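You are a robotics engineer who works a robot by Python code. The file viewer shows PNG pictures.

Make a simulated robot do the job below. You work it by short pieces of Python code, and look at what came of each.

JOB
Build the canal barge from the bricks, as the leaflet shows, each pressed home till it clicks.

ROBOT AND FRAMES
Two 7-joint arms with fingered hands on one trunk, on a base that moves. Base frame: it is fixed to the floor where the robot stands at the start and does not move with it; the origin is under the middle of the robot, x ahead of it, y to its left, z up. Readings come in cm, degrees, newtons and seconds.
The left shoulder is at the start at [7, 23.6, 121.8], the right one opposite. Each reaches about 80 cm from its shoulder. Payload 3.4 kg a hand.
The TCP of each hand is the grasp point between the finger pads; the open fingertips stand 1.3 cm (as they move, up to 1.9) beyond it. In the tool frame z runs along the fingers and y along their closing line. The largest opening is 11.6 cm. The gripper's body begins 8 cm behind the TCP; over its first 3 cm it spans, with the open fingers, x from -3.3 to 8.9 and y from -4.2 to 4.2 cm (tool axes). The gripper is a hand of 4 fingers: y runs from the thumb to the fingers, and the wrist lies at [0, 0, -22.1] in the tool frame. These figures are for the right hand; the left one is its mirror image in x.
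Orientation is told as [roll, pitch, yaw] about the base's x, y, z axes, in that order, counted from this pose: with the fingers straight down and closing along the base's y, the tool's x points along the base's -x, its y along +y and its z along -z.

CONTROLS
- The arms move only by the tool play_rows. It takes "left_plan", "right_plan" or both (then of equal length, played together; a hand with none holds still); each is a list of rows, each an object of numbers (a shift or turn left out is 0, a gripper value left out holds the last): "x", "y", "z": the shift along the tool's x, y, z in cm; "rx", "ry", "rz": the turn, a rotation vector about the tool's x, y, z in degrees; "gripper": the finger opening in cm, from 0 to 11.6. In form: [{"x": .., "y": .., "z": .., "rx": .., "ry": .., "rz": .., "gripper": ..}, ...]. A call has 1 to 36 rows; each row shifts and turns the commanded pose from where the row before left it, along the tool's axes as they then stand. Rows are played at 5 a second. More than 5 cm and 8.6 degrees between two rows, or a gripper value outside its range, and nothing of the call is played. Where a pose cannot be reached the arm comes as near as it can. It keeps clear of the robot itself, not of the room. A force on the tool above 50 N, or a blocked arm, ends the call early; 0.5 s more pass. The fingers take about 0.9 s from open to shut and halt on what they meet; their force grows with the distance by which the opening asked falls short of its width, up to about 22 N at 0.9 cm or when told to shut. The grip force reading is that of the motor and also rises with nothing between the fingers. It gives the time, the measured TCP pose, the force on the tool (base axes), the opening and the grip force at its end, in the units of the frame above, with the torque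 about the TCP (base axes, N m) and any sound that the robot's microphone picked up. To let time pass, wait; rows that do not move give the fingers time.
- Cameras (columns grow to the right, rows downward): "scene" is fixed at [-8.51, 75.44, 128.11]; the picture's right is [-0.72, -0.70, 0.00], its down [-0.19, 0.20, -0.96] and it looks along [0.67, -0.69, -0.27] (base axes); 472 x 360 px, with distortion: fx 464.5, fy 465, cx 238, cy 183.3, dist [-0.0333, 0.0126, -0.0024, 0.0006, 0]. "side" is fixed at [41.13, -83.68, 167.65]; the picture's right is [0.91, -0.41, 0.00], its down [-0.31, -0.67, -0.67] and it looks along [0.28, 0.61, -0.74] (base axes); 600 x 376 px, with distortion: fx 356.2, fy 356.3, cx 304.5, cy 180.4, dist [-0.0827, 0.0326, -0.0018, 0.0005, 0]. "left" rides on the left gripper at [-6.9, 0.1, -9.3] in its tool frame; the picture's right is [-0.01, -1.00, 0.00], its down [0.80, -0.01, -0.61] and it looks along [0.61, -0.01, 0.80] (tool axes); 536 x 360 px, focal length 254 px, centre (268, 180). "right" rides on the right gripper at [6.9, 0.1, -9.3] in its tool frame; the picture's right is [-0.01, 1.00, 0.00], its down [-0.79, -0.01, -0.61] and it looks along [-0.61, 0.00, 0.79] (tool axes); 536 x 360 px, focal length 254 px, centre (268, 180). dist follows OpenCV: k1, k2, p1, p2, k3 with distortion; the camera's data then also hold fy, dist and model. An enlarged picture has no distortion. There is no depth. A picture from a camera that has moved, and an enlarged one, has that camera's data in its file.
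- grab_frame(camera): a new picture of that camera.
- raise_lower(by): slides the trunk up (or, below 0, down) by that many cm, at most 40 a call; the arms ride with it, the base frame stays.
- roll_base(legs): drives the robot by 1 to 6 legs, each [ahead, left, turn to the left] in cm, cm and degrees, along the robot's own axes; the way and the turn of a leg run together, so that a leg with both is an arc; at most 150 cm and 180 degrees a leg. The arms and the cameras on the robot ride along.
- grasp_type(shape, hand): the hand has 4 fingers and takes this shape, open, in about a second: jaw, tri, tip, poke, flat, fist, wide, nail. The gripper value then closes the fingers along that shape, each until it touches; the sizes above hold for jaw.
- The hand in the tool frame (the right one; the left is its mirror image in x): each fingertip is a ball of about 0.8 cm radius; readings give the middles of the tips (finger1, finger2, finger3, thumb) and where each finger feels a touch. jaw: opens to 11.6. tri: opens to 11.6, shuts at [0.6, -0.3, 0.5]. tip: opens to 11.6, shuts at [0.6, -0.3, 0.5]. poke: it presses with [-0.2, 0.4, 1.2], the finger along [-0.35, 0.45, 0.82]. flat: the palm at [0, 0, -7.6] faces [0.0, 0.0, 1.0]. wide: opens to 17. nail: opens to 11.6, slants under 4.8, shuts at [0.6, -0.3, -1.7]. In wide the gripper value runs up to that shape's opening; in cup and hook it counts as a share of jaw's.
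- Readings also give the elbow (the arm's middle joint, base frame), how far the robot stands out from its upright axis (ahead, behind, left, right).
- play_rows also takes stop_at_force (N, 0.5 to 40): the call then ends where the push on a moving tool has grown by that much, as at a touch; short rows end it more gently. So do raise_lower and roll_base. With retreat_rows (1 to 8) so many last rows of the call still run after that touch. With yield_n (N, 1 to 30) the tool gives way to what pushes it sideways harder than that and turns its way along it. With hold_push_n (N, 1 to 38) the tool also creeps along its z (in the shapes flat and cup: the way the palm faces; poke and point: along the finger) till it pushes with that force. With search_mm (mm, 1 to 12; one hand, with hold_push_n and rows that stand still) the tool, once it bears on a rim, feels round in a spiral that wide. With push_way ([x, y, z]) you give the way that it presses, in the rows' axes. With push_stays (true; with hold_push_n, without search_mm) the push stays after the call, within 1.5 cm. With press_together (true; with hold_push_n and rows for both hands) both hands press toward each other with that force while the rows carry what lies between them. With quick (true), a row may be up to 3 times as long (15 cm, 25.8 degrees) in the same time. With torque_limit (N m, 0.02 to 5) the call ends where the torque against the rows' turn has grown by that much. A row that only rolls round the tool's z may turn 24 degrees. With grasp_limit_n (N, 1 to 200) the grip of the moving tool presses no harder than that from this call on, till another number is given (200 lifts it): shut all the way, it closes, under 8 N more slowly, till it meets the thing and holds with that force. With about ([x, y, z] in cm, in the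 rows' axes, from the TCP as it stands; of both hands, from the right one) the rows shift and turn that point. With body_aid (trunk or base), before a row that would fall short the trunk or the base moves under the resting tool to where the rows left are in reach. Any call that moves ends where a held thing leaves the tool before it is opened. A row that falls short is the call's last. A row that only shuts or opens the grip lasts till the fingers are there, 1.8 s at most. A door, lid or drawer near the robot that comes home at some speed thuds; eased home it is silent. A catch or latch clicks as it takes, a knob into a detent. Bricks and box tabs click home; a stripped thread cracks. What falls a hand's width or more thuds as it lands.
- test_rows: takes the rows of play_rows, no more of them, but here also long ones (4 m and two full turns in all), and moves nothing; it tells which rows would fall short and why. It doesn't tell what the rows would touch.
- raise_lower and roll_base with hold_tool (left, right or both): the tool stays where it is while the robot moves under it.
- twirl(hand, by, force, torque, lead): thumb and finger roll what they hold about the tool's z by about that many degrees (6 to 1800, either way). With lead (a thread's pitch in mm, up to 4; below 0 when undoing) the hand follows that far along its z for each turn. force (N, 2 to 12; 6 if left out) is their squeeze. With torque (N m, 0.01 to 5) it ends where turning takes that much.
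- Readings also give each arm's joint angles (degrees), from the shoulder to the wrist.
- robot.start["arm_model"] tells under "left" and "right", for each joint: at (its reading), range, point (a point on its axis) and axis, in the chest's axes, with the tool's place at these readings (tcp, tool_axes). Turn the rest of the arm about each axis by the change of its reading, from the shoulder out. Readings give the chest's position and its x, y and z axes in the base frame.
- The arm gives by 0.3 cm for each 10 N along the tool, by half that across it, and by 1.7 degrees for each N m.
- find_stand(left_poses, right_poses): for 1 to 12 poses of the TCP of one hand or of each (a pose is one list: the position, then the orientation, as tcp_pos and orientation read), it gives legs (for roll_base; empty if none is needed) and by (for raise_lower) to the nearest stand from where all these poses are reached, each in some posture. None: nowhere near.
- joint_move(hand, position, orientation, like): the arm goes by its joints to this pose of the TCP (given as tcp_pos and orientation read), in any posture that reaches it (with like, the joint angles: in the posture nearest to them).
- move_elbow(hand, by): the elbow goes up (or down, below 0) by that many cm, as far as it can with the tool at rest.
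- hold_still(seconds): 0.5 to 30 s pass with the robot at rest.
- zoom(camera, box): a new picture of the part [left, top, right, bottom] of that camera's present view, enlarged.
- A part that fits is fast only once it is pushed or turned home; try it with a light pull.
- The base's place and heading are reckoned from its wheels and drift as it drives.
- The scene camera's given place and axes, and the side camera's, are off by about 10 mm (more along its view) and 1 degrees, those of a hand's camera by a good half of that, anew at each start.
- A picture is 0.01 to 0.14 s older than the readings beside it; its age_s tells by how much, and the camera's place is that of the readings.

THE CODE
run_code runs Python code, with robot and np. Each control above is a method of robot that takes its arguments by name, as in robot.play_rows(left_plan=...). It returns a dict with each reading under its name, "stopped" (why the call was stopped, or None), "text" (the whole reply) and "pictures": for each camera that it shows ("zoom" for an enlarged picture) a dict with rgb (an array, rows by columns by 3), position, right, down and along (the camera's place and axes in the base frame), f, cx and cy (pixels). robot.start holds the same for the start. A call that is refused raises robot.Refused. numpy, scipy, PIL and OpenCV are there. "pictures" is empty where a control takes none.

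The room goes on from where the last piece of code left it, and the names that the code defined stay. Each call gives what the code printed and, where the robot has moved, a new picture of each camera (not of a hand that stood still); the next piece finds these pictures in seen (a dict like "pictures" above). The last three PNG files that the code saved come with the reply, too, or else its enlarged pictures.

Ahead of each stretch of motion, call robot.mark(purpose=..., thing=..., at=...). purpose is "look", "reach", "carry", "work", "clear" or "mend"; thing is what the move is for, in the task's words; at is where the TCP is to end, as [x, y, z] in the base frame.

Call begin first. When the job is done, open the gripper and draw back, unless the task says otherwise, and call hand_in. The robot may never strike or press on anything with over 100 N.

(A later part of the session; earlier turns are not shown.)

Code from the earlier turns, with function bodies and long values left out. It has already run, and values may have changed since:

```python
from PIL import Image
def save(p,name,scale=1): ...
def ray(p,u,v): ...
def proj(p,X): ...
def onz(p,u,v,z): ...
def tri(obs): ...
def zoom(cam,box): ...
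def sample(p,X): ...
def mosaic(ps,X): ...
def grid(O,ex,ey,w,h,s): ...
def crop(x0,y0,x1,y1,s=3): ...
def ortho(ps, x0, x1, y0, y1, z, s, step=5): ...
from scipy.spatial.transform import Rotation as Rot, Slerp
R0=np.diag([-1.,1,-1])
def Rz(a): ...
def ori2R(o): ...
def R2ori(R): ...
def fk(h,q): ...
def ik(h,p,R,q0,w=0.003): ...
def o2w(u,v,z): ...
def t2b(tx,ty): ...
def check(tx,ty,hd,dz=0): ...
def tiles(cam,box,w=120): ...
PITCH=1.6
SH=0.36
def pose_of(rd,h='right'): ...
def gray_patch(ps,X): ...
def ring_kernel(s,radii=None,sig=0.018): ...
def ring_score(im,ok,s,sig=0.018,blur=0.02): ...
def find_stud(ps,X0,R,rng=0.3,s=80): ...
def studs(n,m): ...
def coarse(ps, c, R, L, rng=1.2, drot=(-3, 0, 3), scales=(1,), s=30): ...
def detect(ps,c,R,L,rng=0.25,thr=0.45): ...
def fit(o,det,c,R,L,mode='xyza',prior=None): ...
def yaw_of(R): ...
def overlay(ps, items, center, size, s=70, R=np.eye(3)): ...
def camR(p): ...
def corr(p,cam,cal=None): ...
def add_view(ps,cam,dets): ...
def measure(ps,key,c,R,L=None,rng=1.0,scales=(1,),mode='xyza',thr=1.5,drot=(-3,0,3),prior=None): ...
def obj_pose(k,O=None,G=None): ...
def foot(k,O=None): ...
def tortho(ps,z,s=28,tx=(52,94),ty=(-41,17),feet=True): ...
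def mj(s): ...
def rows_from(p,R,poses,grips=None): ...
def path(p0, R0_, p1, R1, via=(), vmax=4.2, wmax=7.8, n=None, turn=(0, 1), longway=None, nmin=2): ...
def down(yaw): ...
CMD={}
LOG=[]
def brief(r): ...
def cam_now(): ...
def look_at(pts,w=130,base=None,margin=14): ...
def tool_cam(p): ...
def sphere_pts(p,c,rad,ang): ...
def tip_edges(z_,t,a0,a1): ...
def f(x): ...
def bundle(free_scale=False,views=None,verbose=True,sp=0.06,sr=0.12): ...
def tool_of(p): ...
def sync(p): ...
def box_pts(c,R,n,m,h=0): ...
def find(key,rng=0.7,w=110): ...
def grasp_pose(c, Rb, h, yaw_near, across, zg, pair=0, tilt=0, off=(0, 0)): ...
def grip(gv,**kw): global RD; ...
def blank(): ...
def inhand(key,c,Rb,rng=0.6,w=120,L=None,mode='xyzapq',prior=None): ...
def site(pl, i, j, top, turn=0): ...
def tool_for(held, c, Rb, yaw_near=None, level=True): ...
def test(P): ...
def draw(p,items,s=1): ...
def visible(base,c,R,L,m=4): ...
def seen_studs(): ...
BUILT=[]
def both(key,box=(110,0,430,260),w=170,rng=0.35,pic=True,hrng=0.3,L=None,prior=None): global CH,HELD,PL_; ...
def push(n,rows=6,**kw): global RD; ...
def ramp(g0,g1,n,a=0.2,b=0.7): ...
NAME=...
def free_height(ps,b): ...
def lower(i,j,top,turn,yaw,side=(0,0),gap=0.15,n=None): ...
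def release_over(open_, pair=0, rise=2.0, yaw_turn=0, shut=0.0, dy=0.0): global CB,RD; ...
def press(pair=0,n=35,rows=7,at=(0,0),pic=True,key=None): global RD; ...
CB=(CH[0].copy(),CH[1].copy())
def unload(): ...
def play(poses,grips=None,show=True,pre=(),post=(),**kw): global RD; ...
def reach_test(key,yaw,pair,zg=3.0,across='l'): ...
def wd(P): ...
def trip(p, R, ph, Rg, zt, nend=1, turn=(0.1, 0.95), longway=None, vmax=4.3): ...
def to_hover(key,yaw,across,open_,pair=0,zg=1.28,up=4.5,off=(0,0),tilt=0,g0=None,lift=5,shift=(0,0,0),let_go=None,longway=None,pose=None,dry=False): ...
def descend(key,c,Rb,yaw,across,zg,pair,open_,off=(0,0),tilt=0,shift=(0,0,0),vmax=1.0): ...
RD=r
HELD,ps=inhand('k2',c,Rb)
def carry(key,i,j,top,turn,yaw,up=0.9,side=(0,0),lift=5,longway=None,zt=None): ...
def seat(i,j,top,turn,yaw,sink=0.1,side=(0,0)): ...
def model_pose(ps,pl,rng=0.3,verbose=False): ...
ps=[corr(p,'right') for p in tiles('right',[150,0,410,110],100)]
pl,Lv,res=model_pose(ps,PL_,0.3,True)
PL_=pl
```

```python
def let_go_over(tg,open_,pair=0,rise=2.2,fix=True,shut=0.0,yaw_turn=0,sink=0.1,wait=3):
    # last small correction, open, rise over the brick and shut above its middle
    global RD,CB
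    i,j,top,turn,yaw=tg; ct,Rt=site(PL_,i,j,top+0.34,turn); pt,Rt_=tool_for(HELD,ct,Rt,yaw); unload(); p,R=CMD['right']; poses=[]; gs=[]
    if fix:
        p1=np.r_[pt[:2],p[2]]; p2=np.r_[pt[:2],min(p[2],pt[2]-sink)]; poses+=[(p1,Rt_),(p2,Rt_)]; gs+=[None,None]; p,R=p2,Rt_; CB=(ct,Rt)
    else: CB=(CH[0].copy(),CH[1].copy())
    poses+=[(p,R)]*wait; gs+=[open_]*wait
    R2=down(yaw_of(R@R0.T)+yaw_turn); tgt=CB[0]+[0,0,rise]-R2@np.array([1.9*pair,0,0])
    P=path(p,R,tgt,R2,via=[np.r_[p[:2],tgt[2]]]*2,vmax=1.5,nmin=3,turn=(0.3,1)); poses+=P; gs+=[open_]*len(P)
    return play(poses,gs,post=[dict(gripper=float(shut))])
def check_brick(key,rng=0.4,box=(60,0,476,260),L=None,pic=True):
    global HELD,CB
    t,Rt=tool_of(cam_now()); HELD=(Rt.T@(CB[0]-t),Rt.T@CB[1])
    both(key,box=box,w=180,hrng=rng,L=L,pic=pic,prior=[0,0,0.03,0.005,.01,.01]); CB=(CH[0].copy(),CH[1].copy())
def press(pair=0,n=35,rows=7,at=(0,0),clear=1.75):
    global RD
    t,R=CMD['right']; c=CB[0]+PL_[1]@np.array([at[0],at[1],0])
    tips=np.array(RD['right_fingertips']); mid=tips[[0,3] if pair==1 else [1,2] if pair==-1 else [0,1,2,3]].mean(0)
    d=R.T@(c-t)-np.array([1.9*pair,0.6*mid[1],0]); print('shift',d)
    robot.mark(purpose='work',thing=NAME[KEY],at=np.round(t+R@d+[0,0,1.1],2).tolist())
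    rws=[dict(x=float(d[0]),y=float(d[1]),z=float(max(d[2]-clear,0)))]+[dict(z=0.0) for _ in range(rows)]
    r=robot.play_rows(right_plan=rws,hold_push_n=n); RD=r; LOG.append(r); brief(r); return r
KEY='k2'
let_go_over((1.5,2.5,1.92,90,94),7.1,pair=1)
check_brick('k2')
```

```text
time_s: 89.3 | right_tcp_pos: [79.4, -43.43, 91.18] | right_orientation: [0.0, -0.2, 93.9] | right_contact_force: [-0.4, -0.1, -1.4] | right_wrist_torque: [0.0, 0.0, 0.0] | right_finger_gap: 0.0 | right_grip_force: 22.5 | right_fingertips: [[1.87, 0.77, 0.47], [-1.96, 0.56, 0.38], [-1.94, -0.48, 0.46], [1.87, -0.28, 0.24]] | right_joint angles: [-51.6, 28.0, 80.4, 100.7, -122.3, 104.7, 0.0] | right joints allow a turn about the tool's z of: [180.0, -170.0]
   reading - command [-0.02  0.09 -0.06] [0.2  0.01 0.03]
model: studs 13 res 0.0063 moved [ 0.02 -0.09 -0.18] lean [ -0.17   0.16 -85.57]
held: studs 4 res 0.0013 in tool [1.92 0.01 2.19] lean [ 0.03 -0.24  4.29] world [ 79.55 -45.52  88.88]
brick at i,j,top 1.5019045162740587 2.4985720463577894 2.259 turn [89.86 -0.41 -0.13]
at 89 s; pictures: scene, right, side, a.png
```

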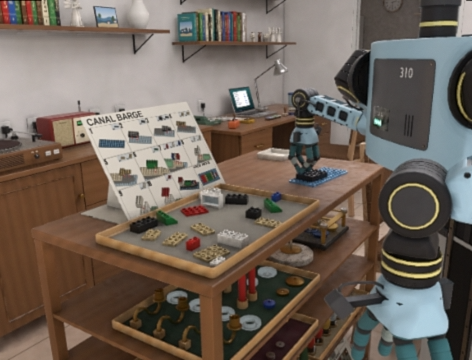

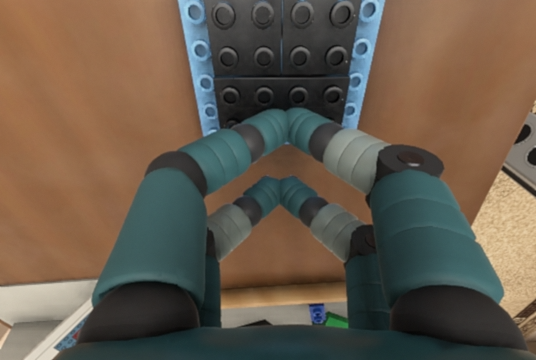

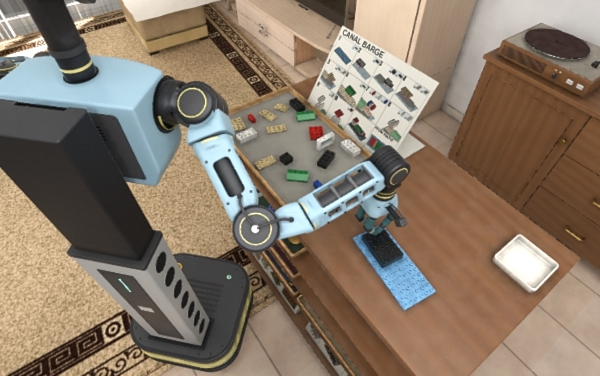

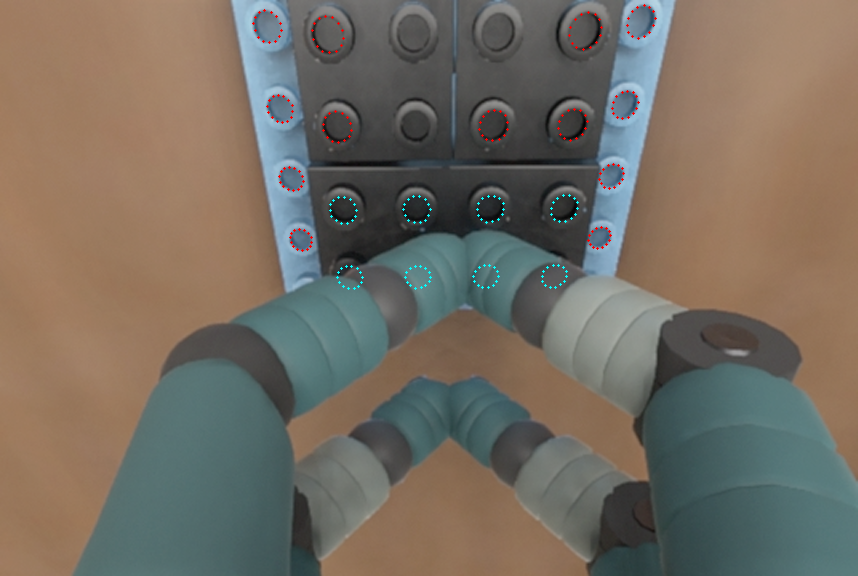

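```python
r=press(pair=1)
check_brick('k2',rng=0.5); save(zoom('scene',[280,140,350,193]),'b.png',2)
```

```text
shift [ 0.02 -0.14  2.19]
time_s: 91.1 | right_tcp_pos: [79.4, -43.47, 90.18] | right_orientation: [0.0, 1.1, 93.8] | right_contact_force: [-5.0, 0.0, 32.5] | right_mean force: [-3.17, -1.03, 24.18] | right_wrist_torque: [-0.75, 0.2, -0.1] | right_finger_gap: 0.0 | right_grip_force: 22.0 | right_fingertips: [[1.94, 0.49, 0.31], [-1.96, 0.56, 0.38], [-1.94, -0.48, 0.46], [1.74, -0.35, 0.46]] | right_joint angles: [-51.4, 28.4, 77.8, 99.0, -124.1, 102.3, 0.0] | right joints allow a turn about the tool's z of: [190.0, -170.0]
model: studs 12 res 0.0055 moved [0.   0.22 0.17] lean [ -0.26   0.1  -85.65]
held: studs 4 res 0.0048 in tool [ 1.87 -0.01  1.51] lean [ 0.06 -0.38  4.16] world [ 79.56 -45.32  88.69]
brick at i,j,top 1.5200791721080433 2.4960024011404007 1.914 turn [89.81 -0.64 -0.05]
at 91 s; pictures: scene, right, side, a.png, b.png
```

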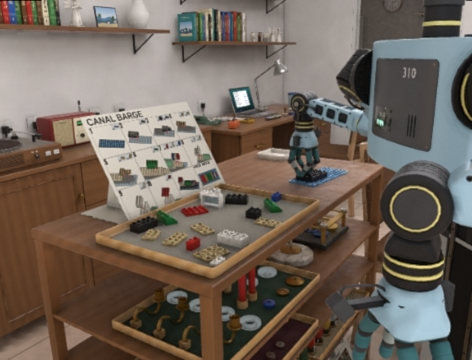

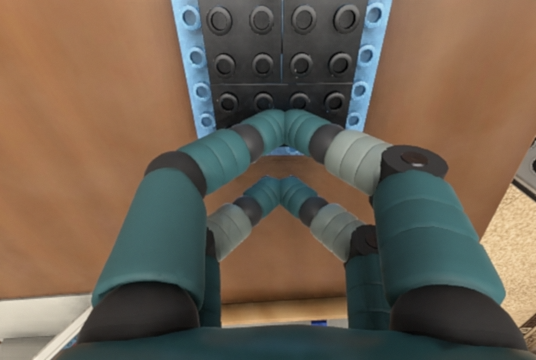

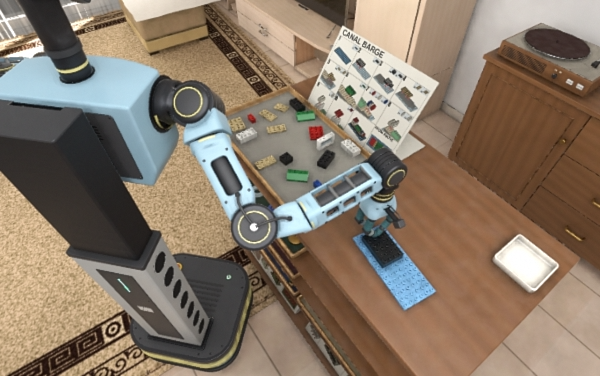

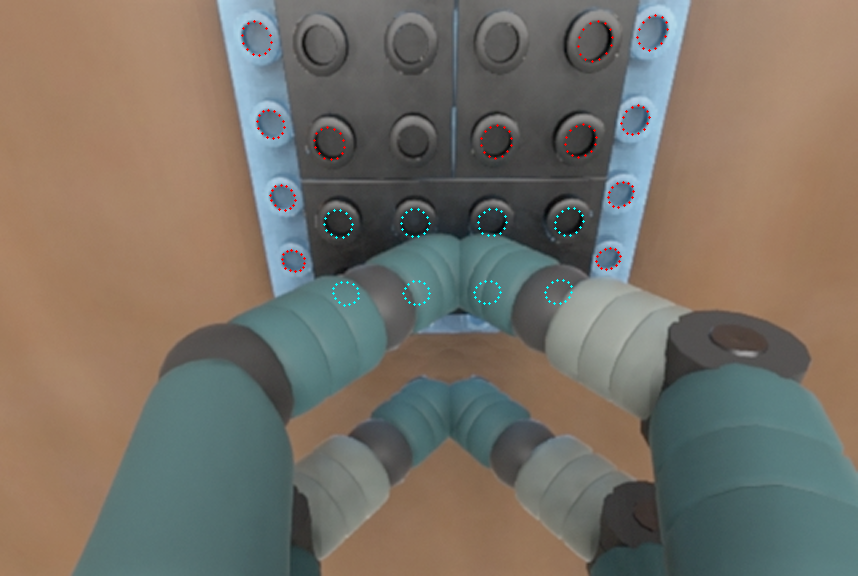

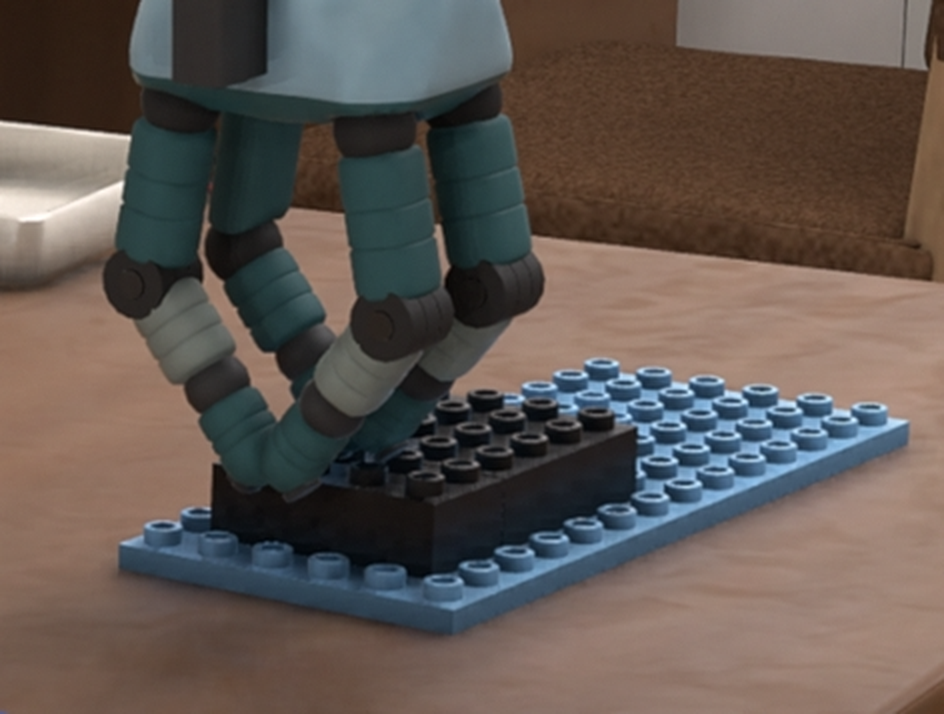

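```python
r=push(37,4)
check_brick('k2',rng=0.3); save(zoom('scene',[290,160,335,190]),'b.png',2)
```

```text
time_s: 92.1 | right_tcp_pos: [79.39, -43.44, 90.13] | right_orientation: [-0.2, 1.4, 93.7] | right_contact_force: [-4.3, 1.1, 35.6] | right_mean force: [-4.88, 0.12, 34.61] | right_wrist_torque: [-0.8, 0.15, -0.11] | right_finger_gap: 0.0 | right_grip_force: 21.9 | right_fingertips: [[1.94, 0.49, 0.31], [-1.96, 0.56, 0.38], [-1.94, -0.48, 0.46], [1.74, -0.35, 0.46]] | right_joint angles: [-51.4, 28.4, 77.6, 99.0, -124.3, 102.1, 0.1] | right joints allow a turn about the tool's z of: [190.0, -170.0] | heard: click
model: studs 13 res 0.0065 moved [-0.14 -0.04 -0.09] lean [ -0.18   0.2  -85.56]
held: studs 4 res 0.0046 in tool [ 1.87 -0.02  1.48] lean [0.07 0.03 4.43] world [ 79.4  -45.33  88.6 ]
brick at i,j,top 1.5000076948462757 2.4969754648518596 1.896 turn [89.99 -0.15 -0.13]
at 92 s; pictures: scene, side, a.png, b.png
```

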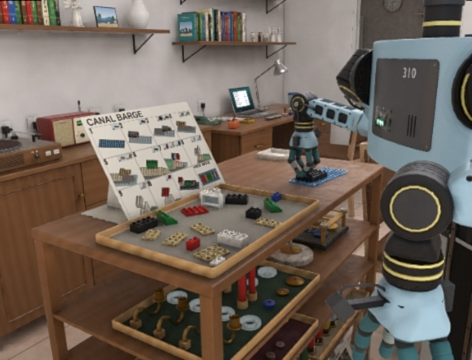

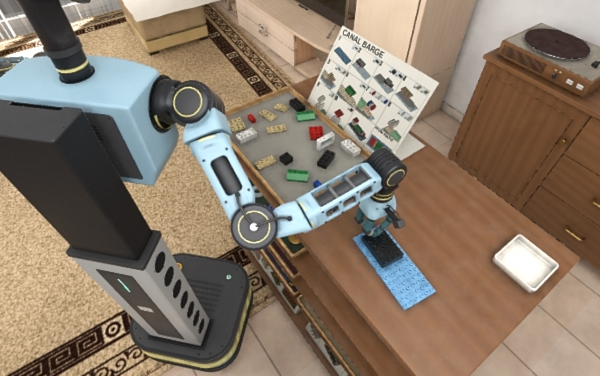

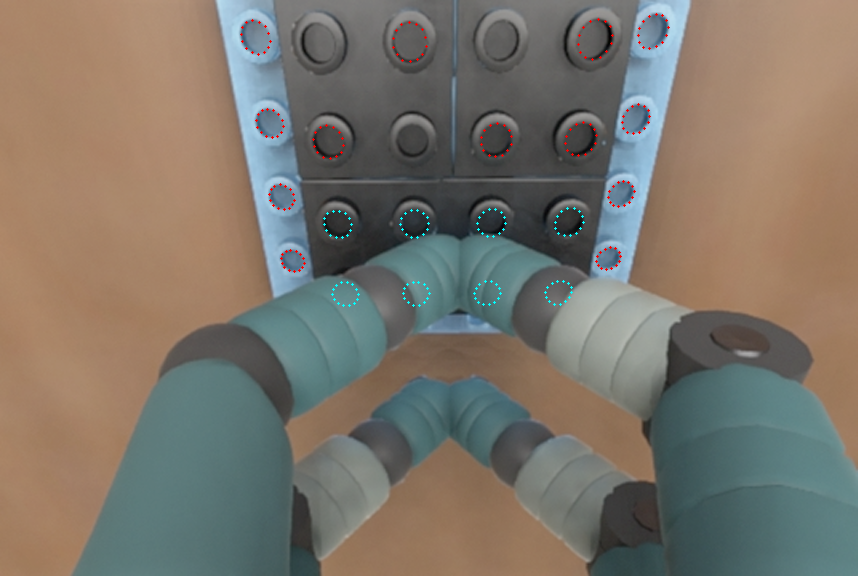

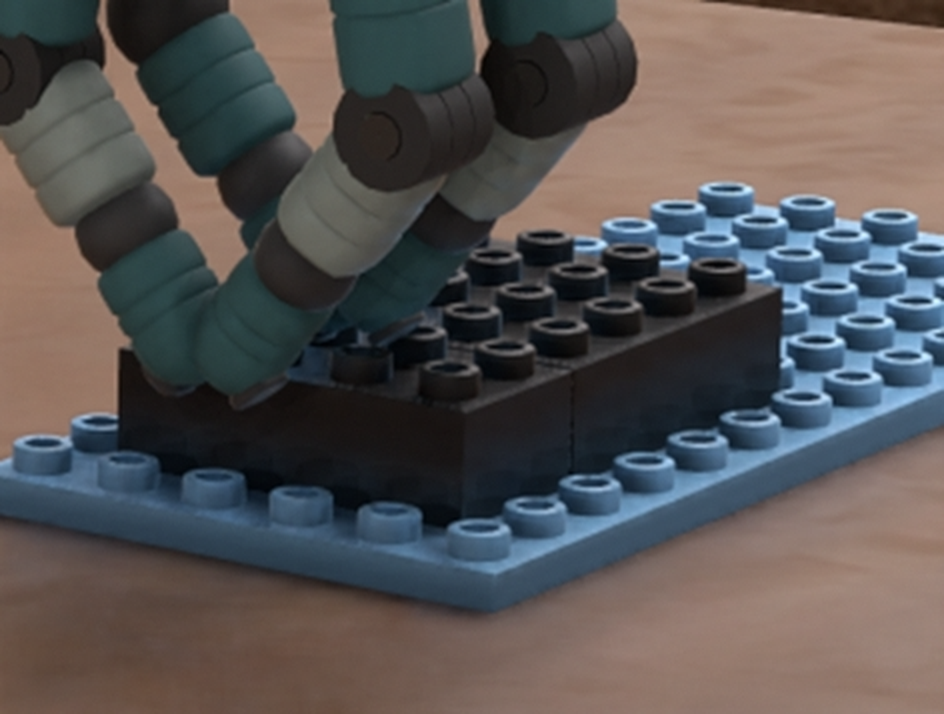

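```python
BUILT.append(dict(key='k2',i=(1,2),j=(1,4),top=1.92))
to_hover('k4',36,'w',8.0,pair=0,zg=2.5,up=4.5,g0=0.0,off=(0.4,0),lift=4)
r=robot.grasp_type(shape='nail',hand='right'); RD=r; brief(r)
c,Rb,ps=find('k4')
save(zoom('scene',[195,150,285,218]),'b.png',2); blank()
```

```text
time_s: 95.2 | right_tcp_pos: [80.4, -14.48, 94.55] | right_orientation: [1.4, -0.8, 36.2] | right_contact_force: [-0.4, -1.0, -0.5] | right_wrist_torque: [-0.03, 0.01, -0.01] | right_finger_gap: 8.18 | right_grip_force: 0.1 | right_fingertips: [[1.87, 4.79, 0.47], [-1.88, 4.66, 0.51], [-1.89, -4.75, 0.56], [1.75, -4.77, 0.48]] | right_joint angles: [-44.1, 58.6, 49.9, 118.3, -108.6, 100.4, 113.7] | right joints allow a turn about the tool's z of: [60.0, -280.0]
   reading - command [ 0.13 -0.2   0.85] [ 1.6   0.18 -0.1 ]
time_s: 96.1 | right_tcp_pos: [80.42, -14.45, 94.54] | right_orientation: [1.4, -0.8, 36.2] | right_contact_force: [-0.9, 0.5, 0.2] | right_wrist_torque: [0.02, -0.03, 0.0] | right_finger_gap: 11.46 | right_grip_force: 0.0 | right_fingertips: [[1.86, 6.41, 0.32], [-1.98, 6.46, 0.43], [-1.9, -6.67, 0.5], [1.71, -6.66, 0.48]] | right_joint angles: [-44.1, 58.7, 49.8, 118.2, -108.6, 100.4, 113.7]
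k4 studs 8 at [ 80.42 -14.09  88.53] yaw -143.7 vs map [-0.17 -0.04  0.05] -0.01 res 0.0037
at 96 s; pictures: scene, right, side, b.png, a.png
```

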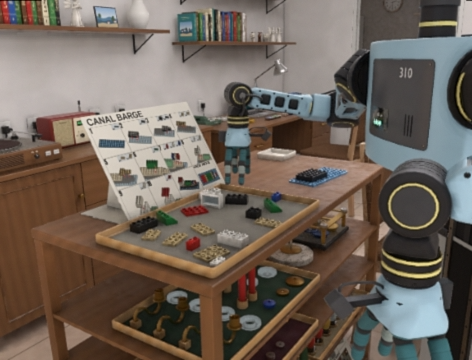

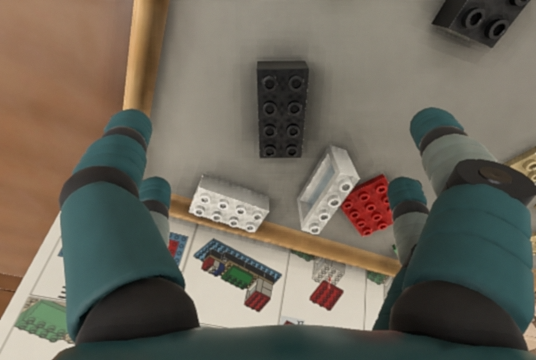

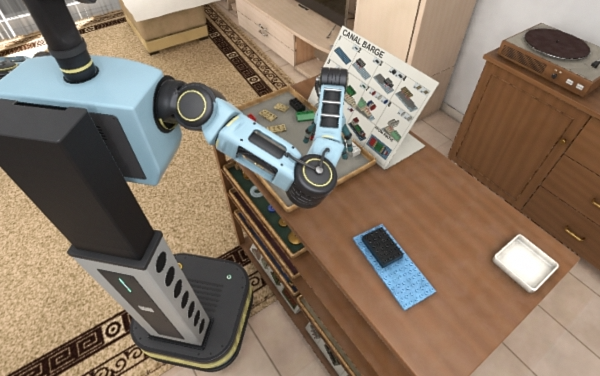

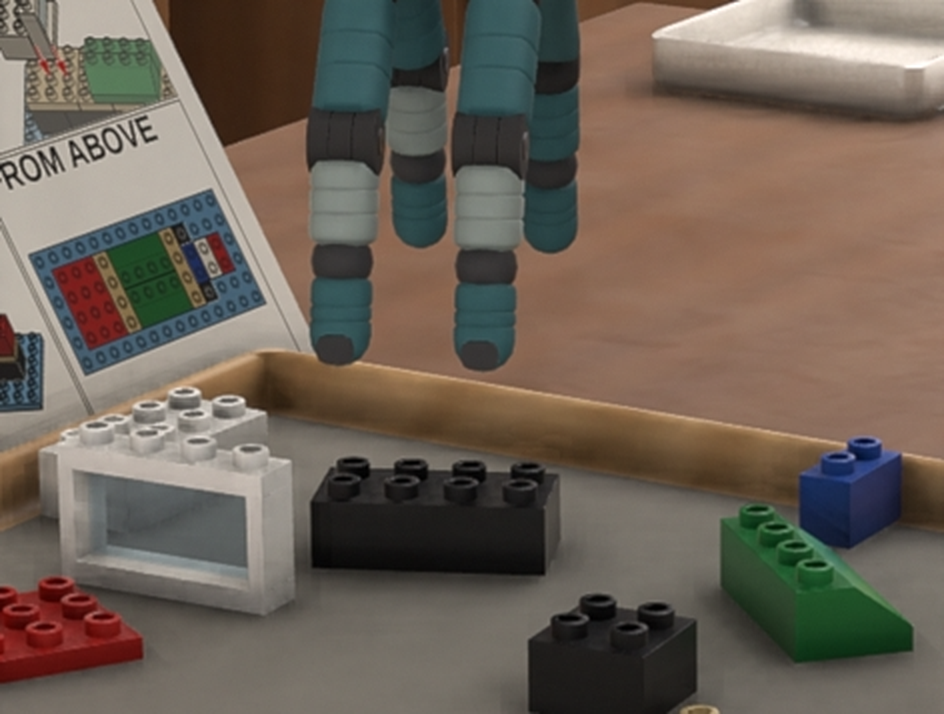

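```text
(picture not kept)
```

```python
def unload():
    p,R=CMD['right']; F=np.array(RD['right_contact_force']); f=R.T@F; T=np.array(RD['right_wrist_torque'])
    if np.linalg.norm(F)<2: return
    CMD['right']=(p-R@(f*np.array([.015,.015,.04])),Rot.from_rotvec(np.radians(-1.7*T)).as_matrix()@R)
pg,Rg=grasp_pose(c,Rb,1.92,36,'w',2.5,0,off=(0.4,0)); ph=pg+[0,0,1.8]
P=path(*CMD['right'],ph,Rg,n=5); play(P,[9.5,7.5,5.5,4.0,4.0],post=[dict(gripper=4.0)])
save(zoom('side',[305,135,365,185]),'b.png',2); save(zoom('scene',[205,165,270,214]),'c.png',2); blank()
```

```text
time_s: 98.4 | right_tcp_pos: [80.16, -14.17, 90.88] | right_orientation: [0.1, -0.2, 36.5] | right_contact_force: [0.0, -0.5, -0.3] | right_wrist_torque: [-0.03, -0.01, 0.0] | right_finger_gap: 3.99 | right_grip_force: 0.1 | right_fingertips: [[1.91, 2.57, -1.51], [-1.88, 2.54, -1.6], [-1.84, -2.59, -1.55], [1.91, -2.56, -1.62]] | right_joint angles: [-44.5, 58.9, 43.1, 116.9, -112.3, 95.0, 114.2] | right joints allow a turn about the tool's z of: [70.0, -280.0]
   reading - command [ 0.06  0.15 -0.17] [ 0.2 -0.1  0.2]
at 98 s; pictures: scene, right, side, b.png, c.png, a.png
```

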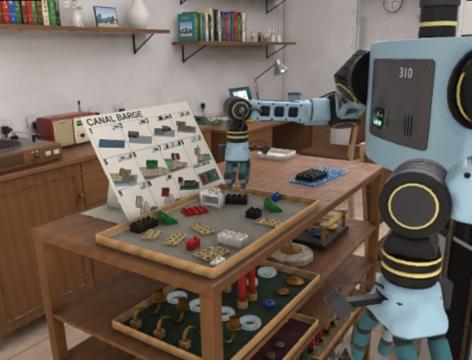

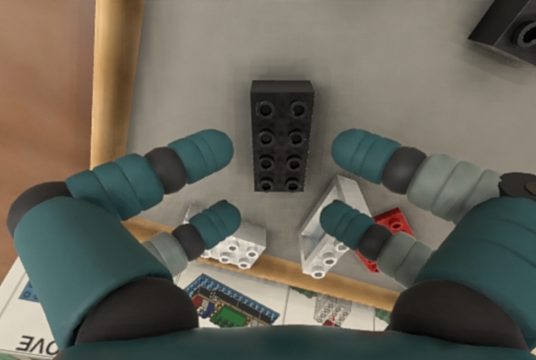

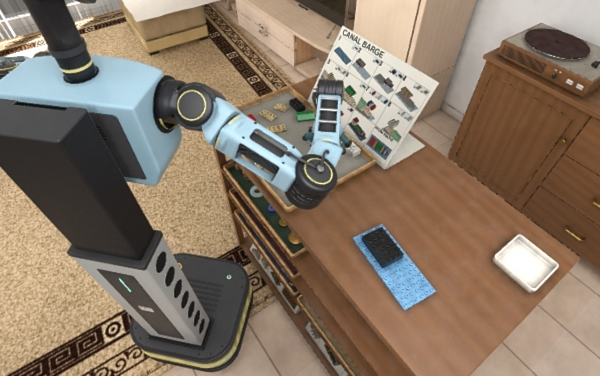

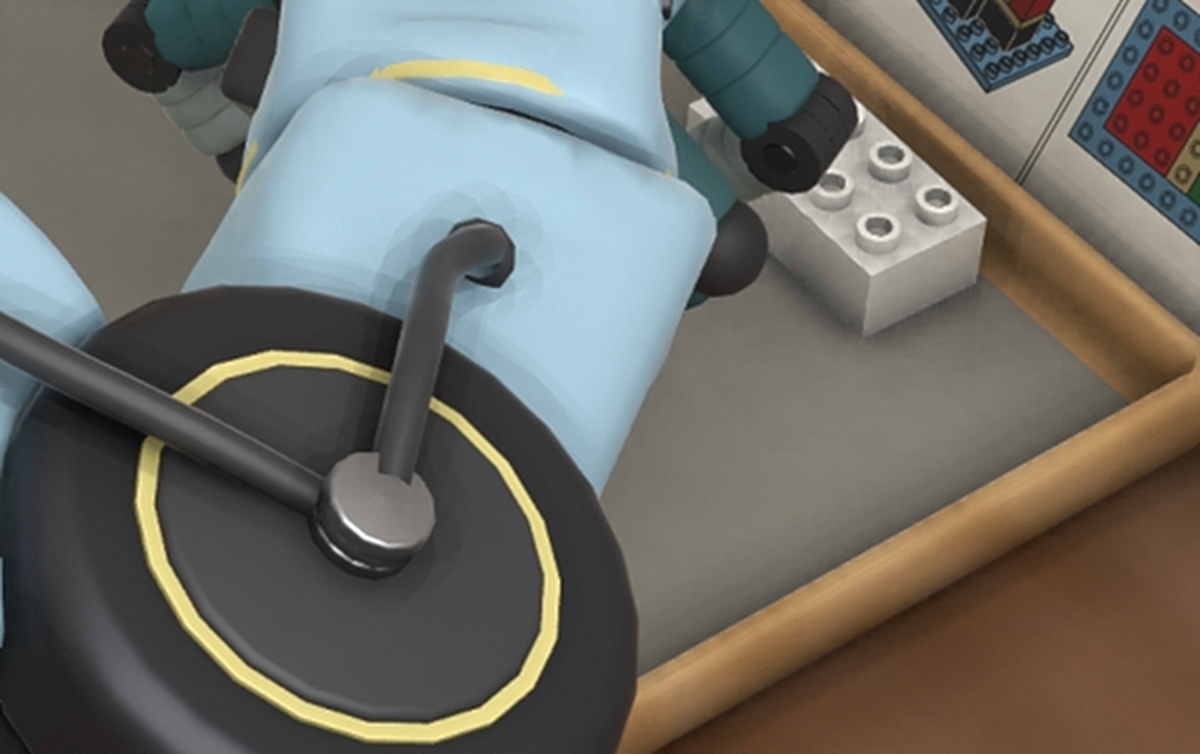

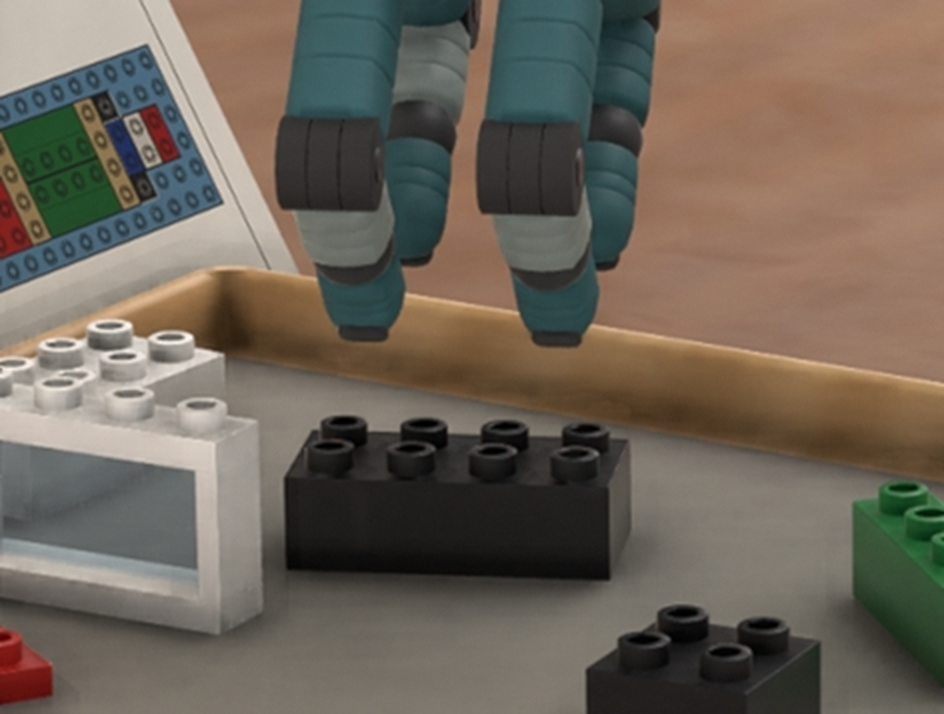

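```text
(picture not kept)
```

```python
c,Rb,ps=find('k4')
def nail_pose(c,Rb,yaw,across,depth,pair=0,off=(0,0)):
    # the nails' edges stand `depth` below the brick's top face
    pg,Rg=grasp_pose(c,Rb,0,yaw,across,0,pair,0,off)
    pg[2]=c[2]-SH-depth-0.47; return pg,Rg
def goto(pg,Rg,open_,key,vmax=1.0,purpose='reach',**kw):
    p,R=CMD['right']; top_=np.r_[pg[:2],p[2]]
    robot.mark(purpose=purpose,thing=NAME[key],at=pg.round(2).tolist())
    P=path(p,R,pg,Rg,via=[top_,top_],vmax=vmax,turn=(0,.6),nmin=4); return play(P,[open_]*len(P),**kw)
pg,Rg=nail_pose(c,Rb,36,'w',0.38,off=(0.3,0)); goto(pg,Rg,4.0,'k4')
grip(2.4,grasp_limit_n=8)
HELD,ps=inhand('k4',c,Rb); sync(ps[0])
save(zoom('scene',[210,180,265,221]),'b.png',2); save(zoom('right',[148,90,388,250]),'a.png',1.5)
```

```text
k4 studs 8 at [ 80.42 -14.09  88.53] yaw -143.75 vs map [-0.17 -0.05  0.05] -0.06 res 0.0034
time_s: 99.9 | right_tcp_pos: [80.43, -14.12, 87.31] | right_orientation: [0.1, -0.1, 36.5] | right_contact_force: [-0.2, 0.0, 0.5] | right_wrist_torque: [-0.02, -0.02, -0.02] | right_finger_gap: 4.0 | right_grip_force: 0.1 | right_fingertips: [[1.91, 2.57, -1.51], [-1.88, 2.54, -1.6], [-1.84, -2.59, -1.55], [1.91, -2.56, -1.62]] | right_joint angles: [-45.0, 59.7, 37.3, 114.0, -114.3, 88.5, 114.2] | right joints allow a turn about the tool's z of: [80.0, -280.0]
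   reading - command [ 0.25  0.15 -0.01] [ 0.14 -0.02  0.25]
time_s: 101.1 | right_tcp_pos: [80.42, -14.09, 87.3] | right_orientation: [0.1, -0.2, 36.5] | right_contact_force: [0.7, 0.3, -0.2] | right_mean force: [-0.01, -0.03, 0.12] | right_wrist_torque: [-0.04, -0.01, 0.01] | right_finger_gap: 2.45 | right_grip_force: 0.1 | right_fingertips: [[1.86, 1.95, -1.83], [-1.91, 1.99, -1.73], [-1.86, -1.96, -1.7], [1.97, -1.99, -1.76]] | right_joint angles: [-45.0, 59.8, 37.2, 114.0, -114.3, 88.5, 114.2] | right joints allow a turn about the tool's z of: [80.0, -280.0]
held: studs 8 res 0.0033 in tool [-0.25  0.   -1.19] lean [  -0.16    0.05 -143.35] world [ 80.37 -14.02  88.5 ]
at 101 s; pictures: scene, right, side, b.png, a.png
```

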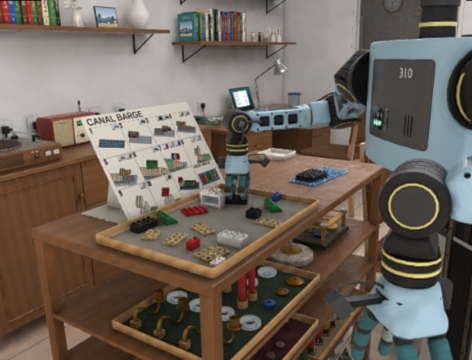

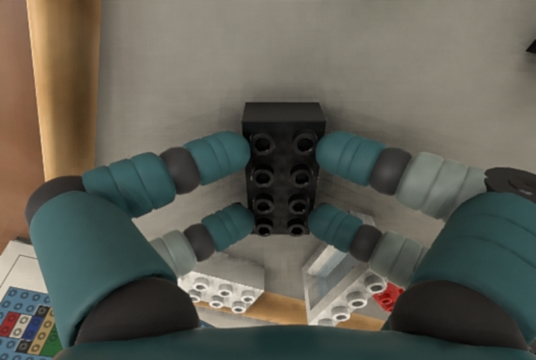

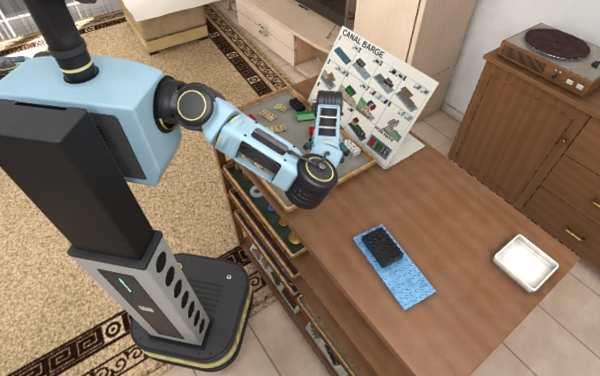

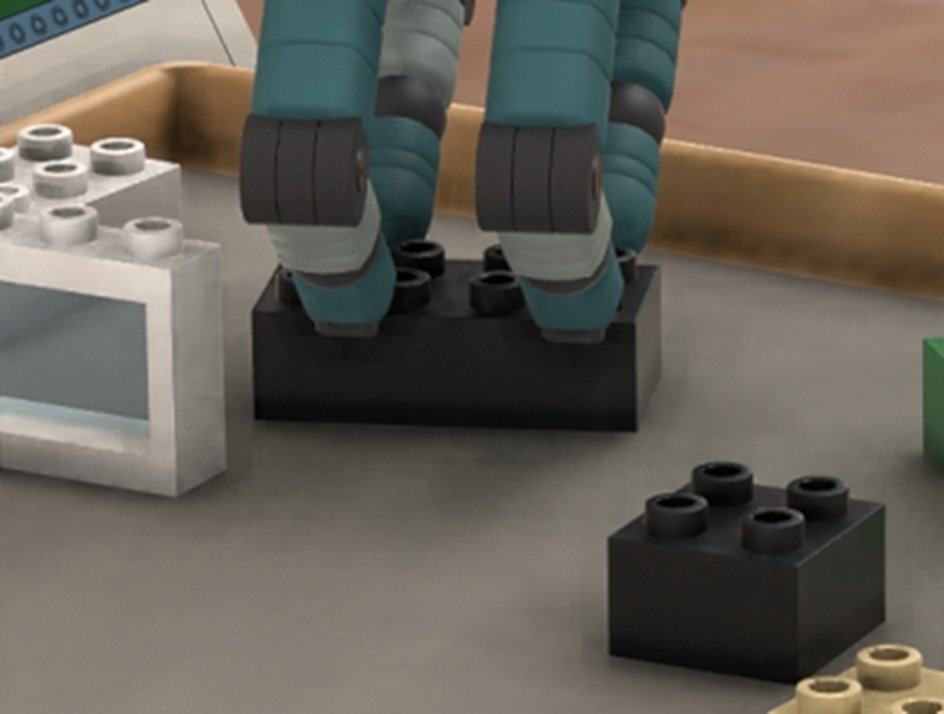

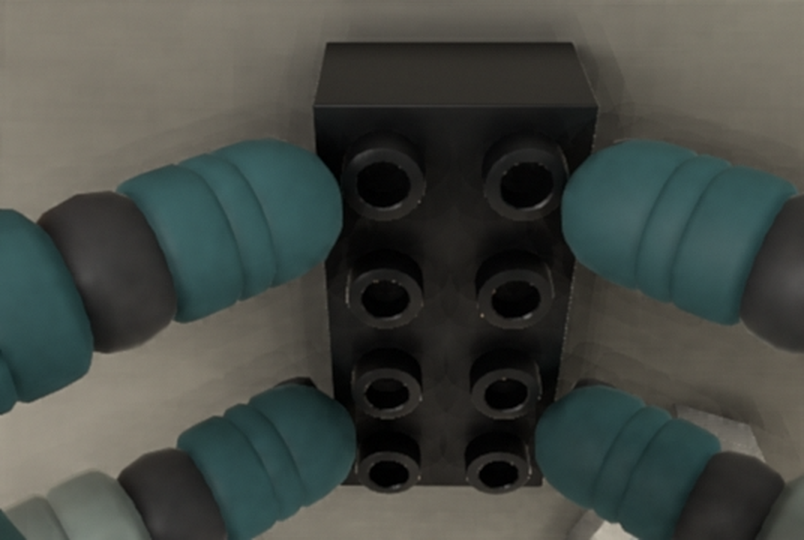

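```python
r=robot.play_rows(right_plan=[dict(z=0.15),dict(gripper=1.2)]); RD=r; brief(r)
HELD,ps=inhand('k4',c,Rb); sync(ps[0])
save(zoom('scene',[210,180,265,221]),'b.png',2); save(zoom('right',[148,90,388,250]),'a.png',1.5)
```

```text
time_s: 102.2 | right_tcp_pos: [80.14, -14.12, 87.33] | right_orientation: [0.1, -0.1, 36.5] | right_contact_force: [-2.1, 1.1, 7.4] | right_wrist_torque: [0.06, -0.02, 0.01] | right_finger_gap: 1.49 | right_grip_force: 7.8 | right_fingertips: [[1.83, 1.32, -2.05], [-1.88, 1.31, -2.01], [-1.96, -1.28, -2.04], [1.89, -1.37, -1.89]] | right_touch: [[2.12, 1.14, -1.21], [-1.68, 0.97, -1.13], [-2.1, -0.97, -1.12], [1.89, -1.3, -1.52]] | right_joint angles: [-44.7, 60.0, 36.8, 113.7, -114.2, 88.3, 114.3] | right joints allow a turn about the tool's z of: [80.0, -280.0]
held: studs 5 res 0.0067 in tool [-0.21 -0.1  -1.07] lean [   0.09    0.76 -141.54] world [ 80.34 -14.1   88.36]
at 102 s; pictures: scene, right, side, b.png, a.png
```

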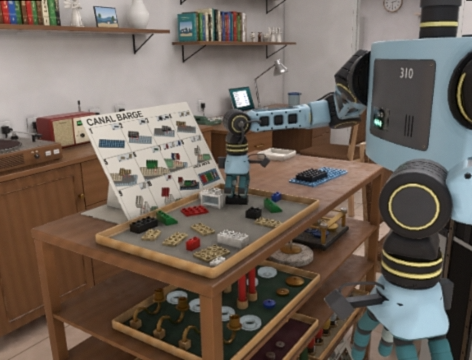

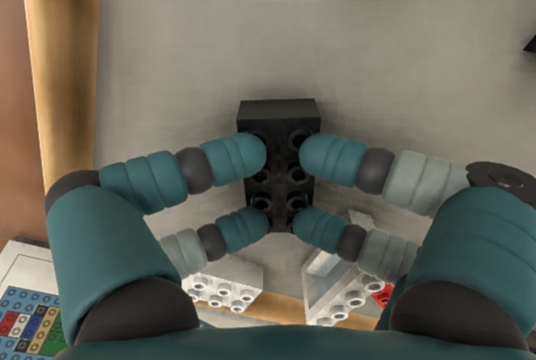

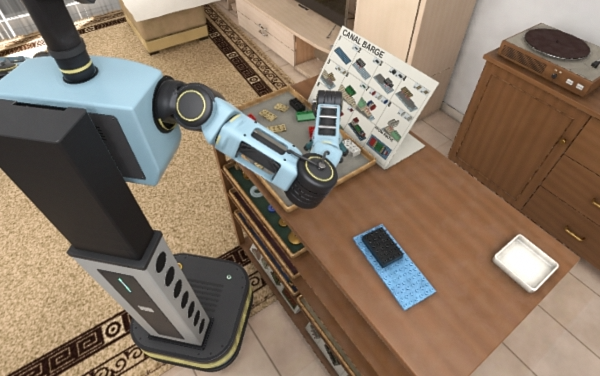

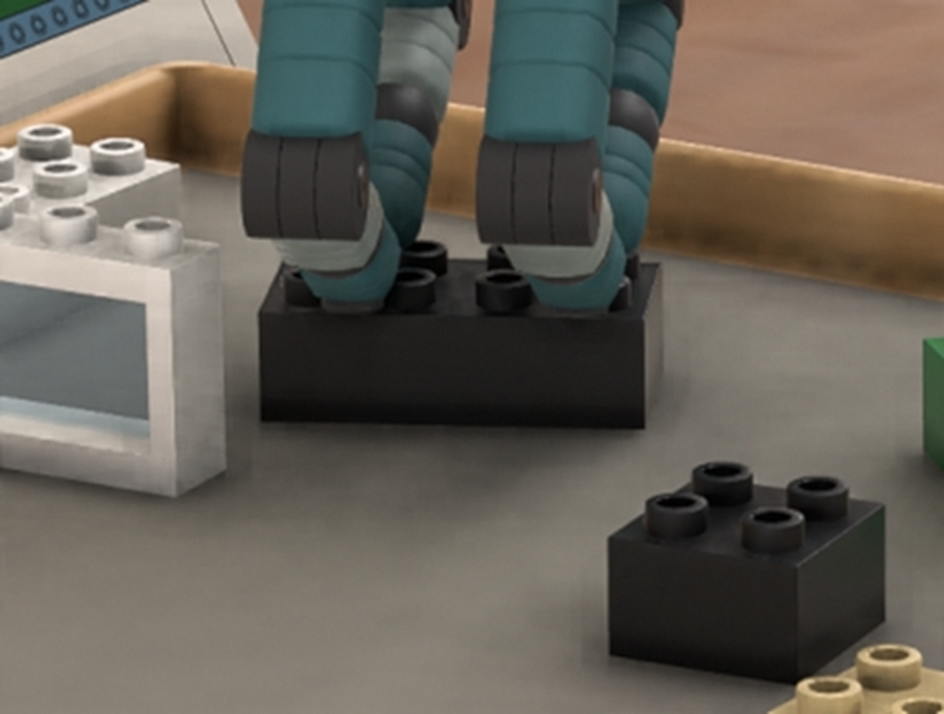

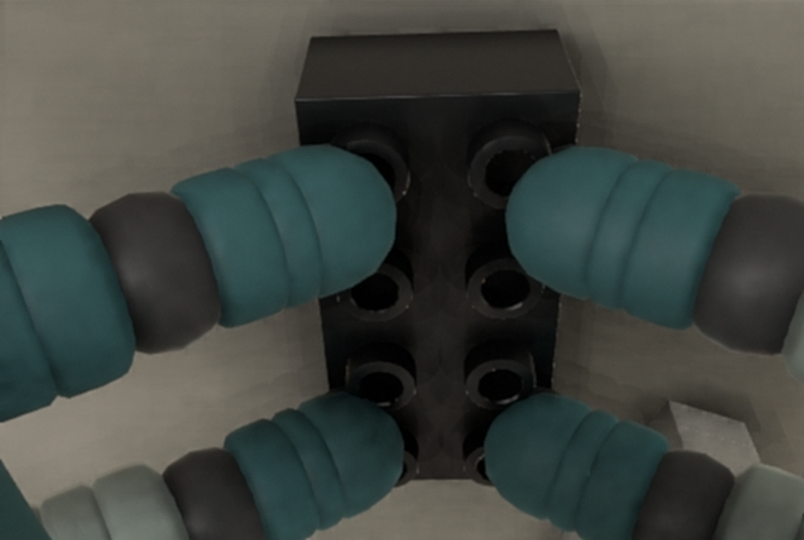

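```python
unload(); p,R=CMD['right']
ct,Rt=site(PL_,8.5,3.5,1.92,0); robot.mark(purpose='carry',thing=NAME['k4'],at=np.round(ct-[0,0,1.1],1).tolist())
play([(p+[0,0,h],R) for h in (0.3,0.8,1.4)])
t,R=tool_of(cam_now()); HELD,ps=inhand('k4',t+R@HELD[0]-[0,0,.3],R@HELD[1],rng=0.9); sync(ps[0])
save(zoom('scene',[210,175,265,216]),'b.png',2); save(zoom('right',[148,90,388,250]),'a.png',1.5)
```

```text
time_s: 103.5 | right_tcp_pos: [80.17, -14.14, 88.46] | right_orientation: [0.1, -0.2, 36.5] | right_contact_force: [-0.7, 0.6, -0.1] | right_wrist_torque: [0.02, 0.01, -0.05] | right_finger_gap: 1.13 | right_grip_force: 0.7 | right_fingertips: [[1.97, 1.3, -1.78], [-1.95, 1.23, -1.84], [-1.87, -1.19, -1.96], [1.89, -1.34, -1.85]] | right_joint angles: [-45.1, 59.6, 39.3, 115.1, -113.6, 90.5, 114.3] | right joints allow a turn about the tool's z of: [70.0, -280.0]
   reading - command [0.02 0.02 0.07] [ 0.14 -0.15 -0.02]
Traceback (most recent call last):
  File "code63", line 5, in <module>
    t,R=tool_of(cam_now()); HELD,ps=inhand('k4',t+R@HELD[0]-[0,0,.3],R@HELD[1],rng=0.9); sync(ps[0])
                                    ~~~~~~^^^^^^^^^^^^^^^^^^^^^^^^^^^^^^^^^^^^^^^^^^^^^
  File "code24", line 10, in inhand
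    print('held: studs',len(m[2]),'res',round(m[3].mean(),4),'in tool',R.T@(m[0]-t),'lean',Rot.from_matrix(m[1]).as_euler('ZYX',degrees=True)[::-1],'world',m[0])
                            ~^^^
TypeError: 'NoneType' object is not subscriptable
at 103 s; pictures: scene, right, side, 633_zoom.png, 634_zoom.png
```

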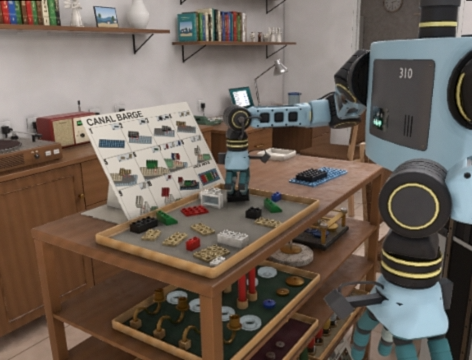

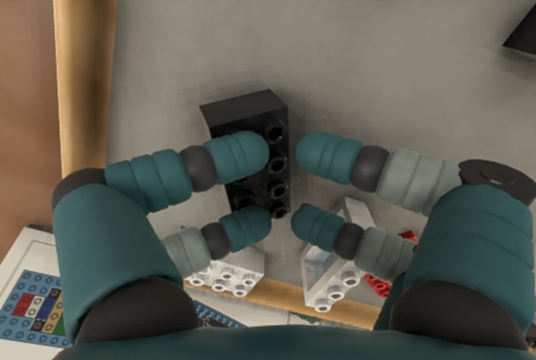

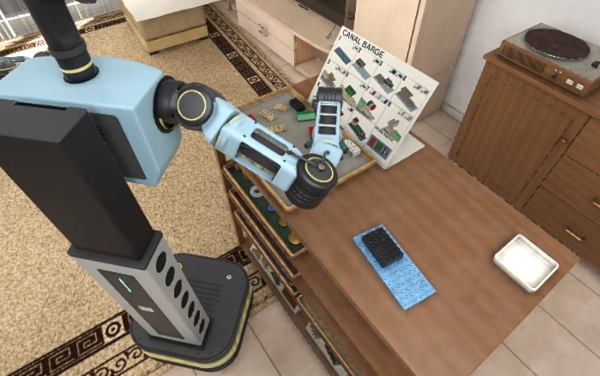

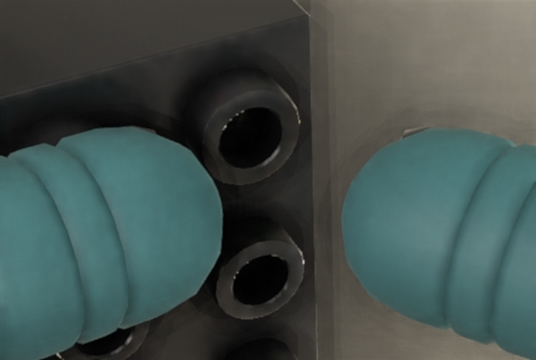

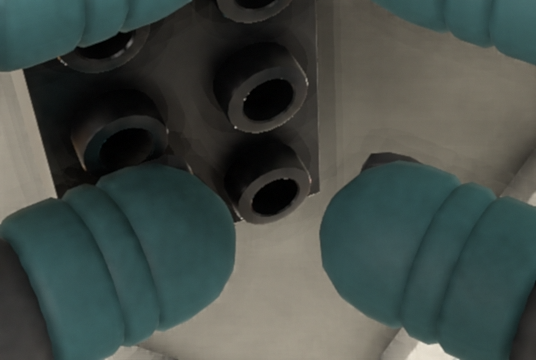

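```python
save(zoom('scene',[210,175,265,216]),'b.png',2); save(zoom('right',[148,70,388,230]),'a.png',2)
```

```text
at 103 s; pictures: b.png, a.png
```

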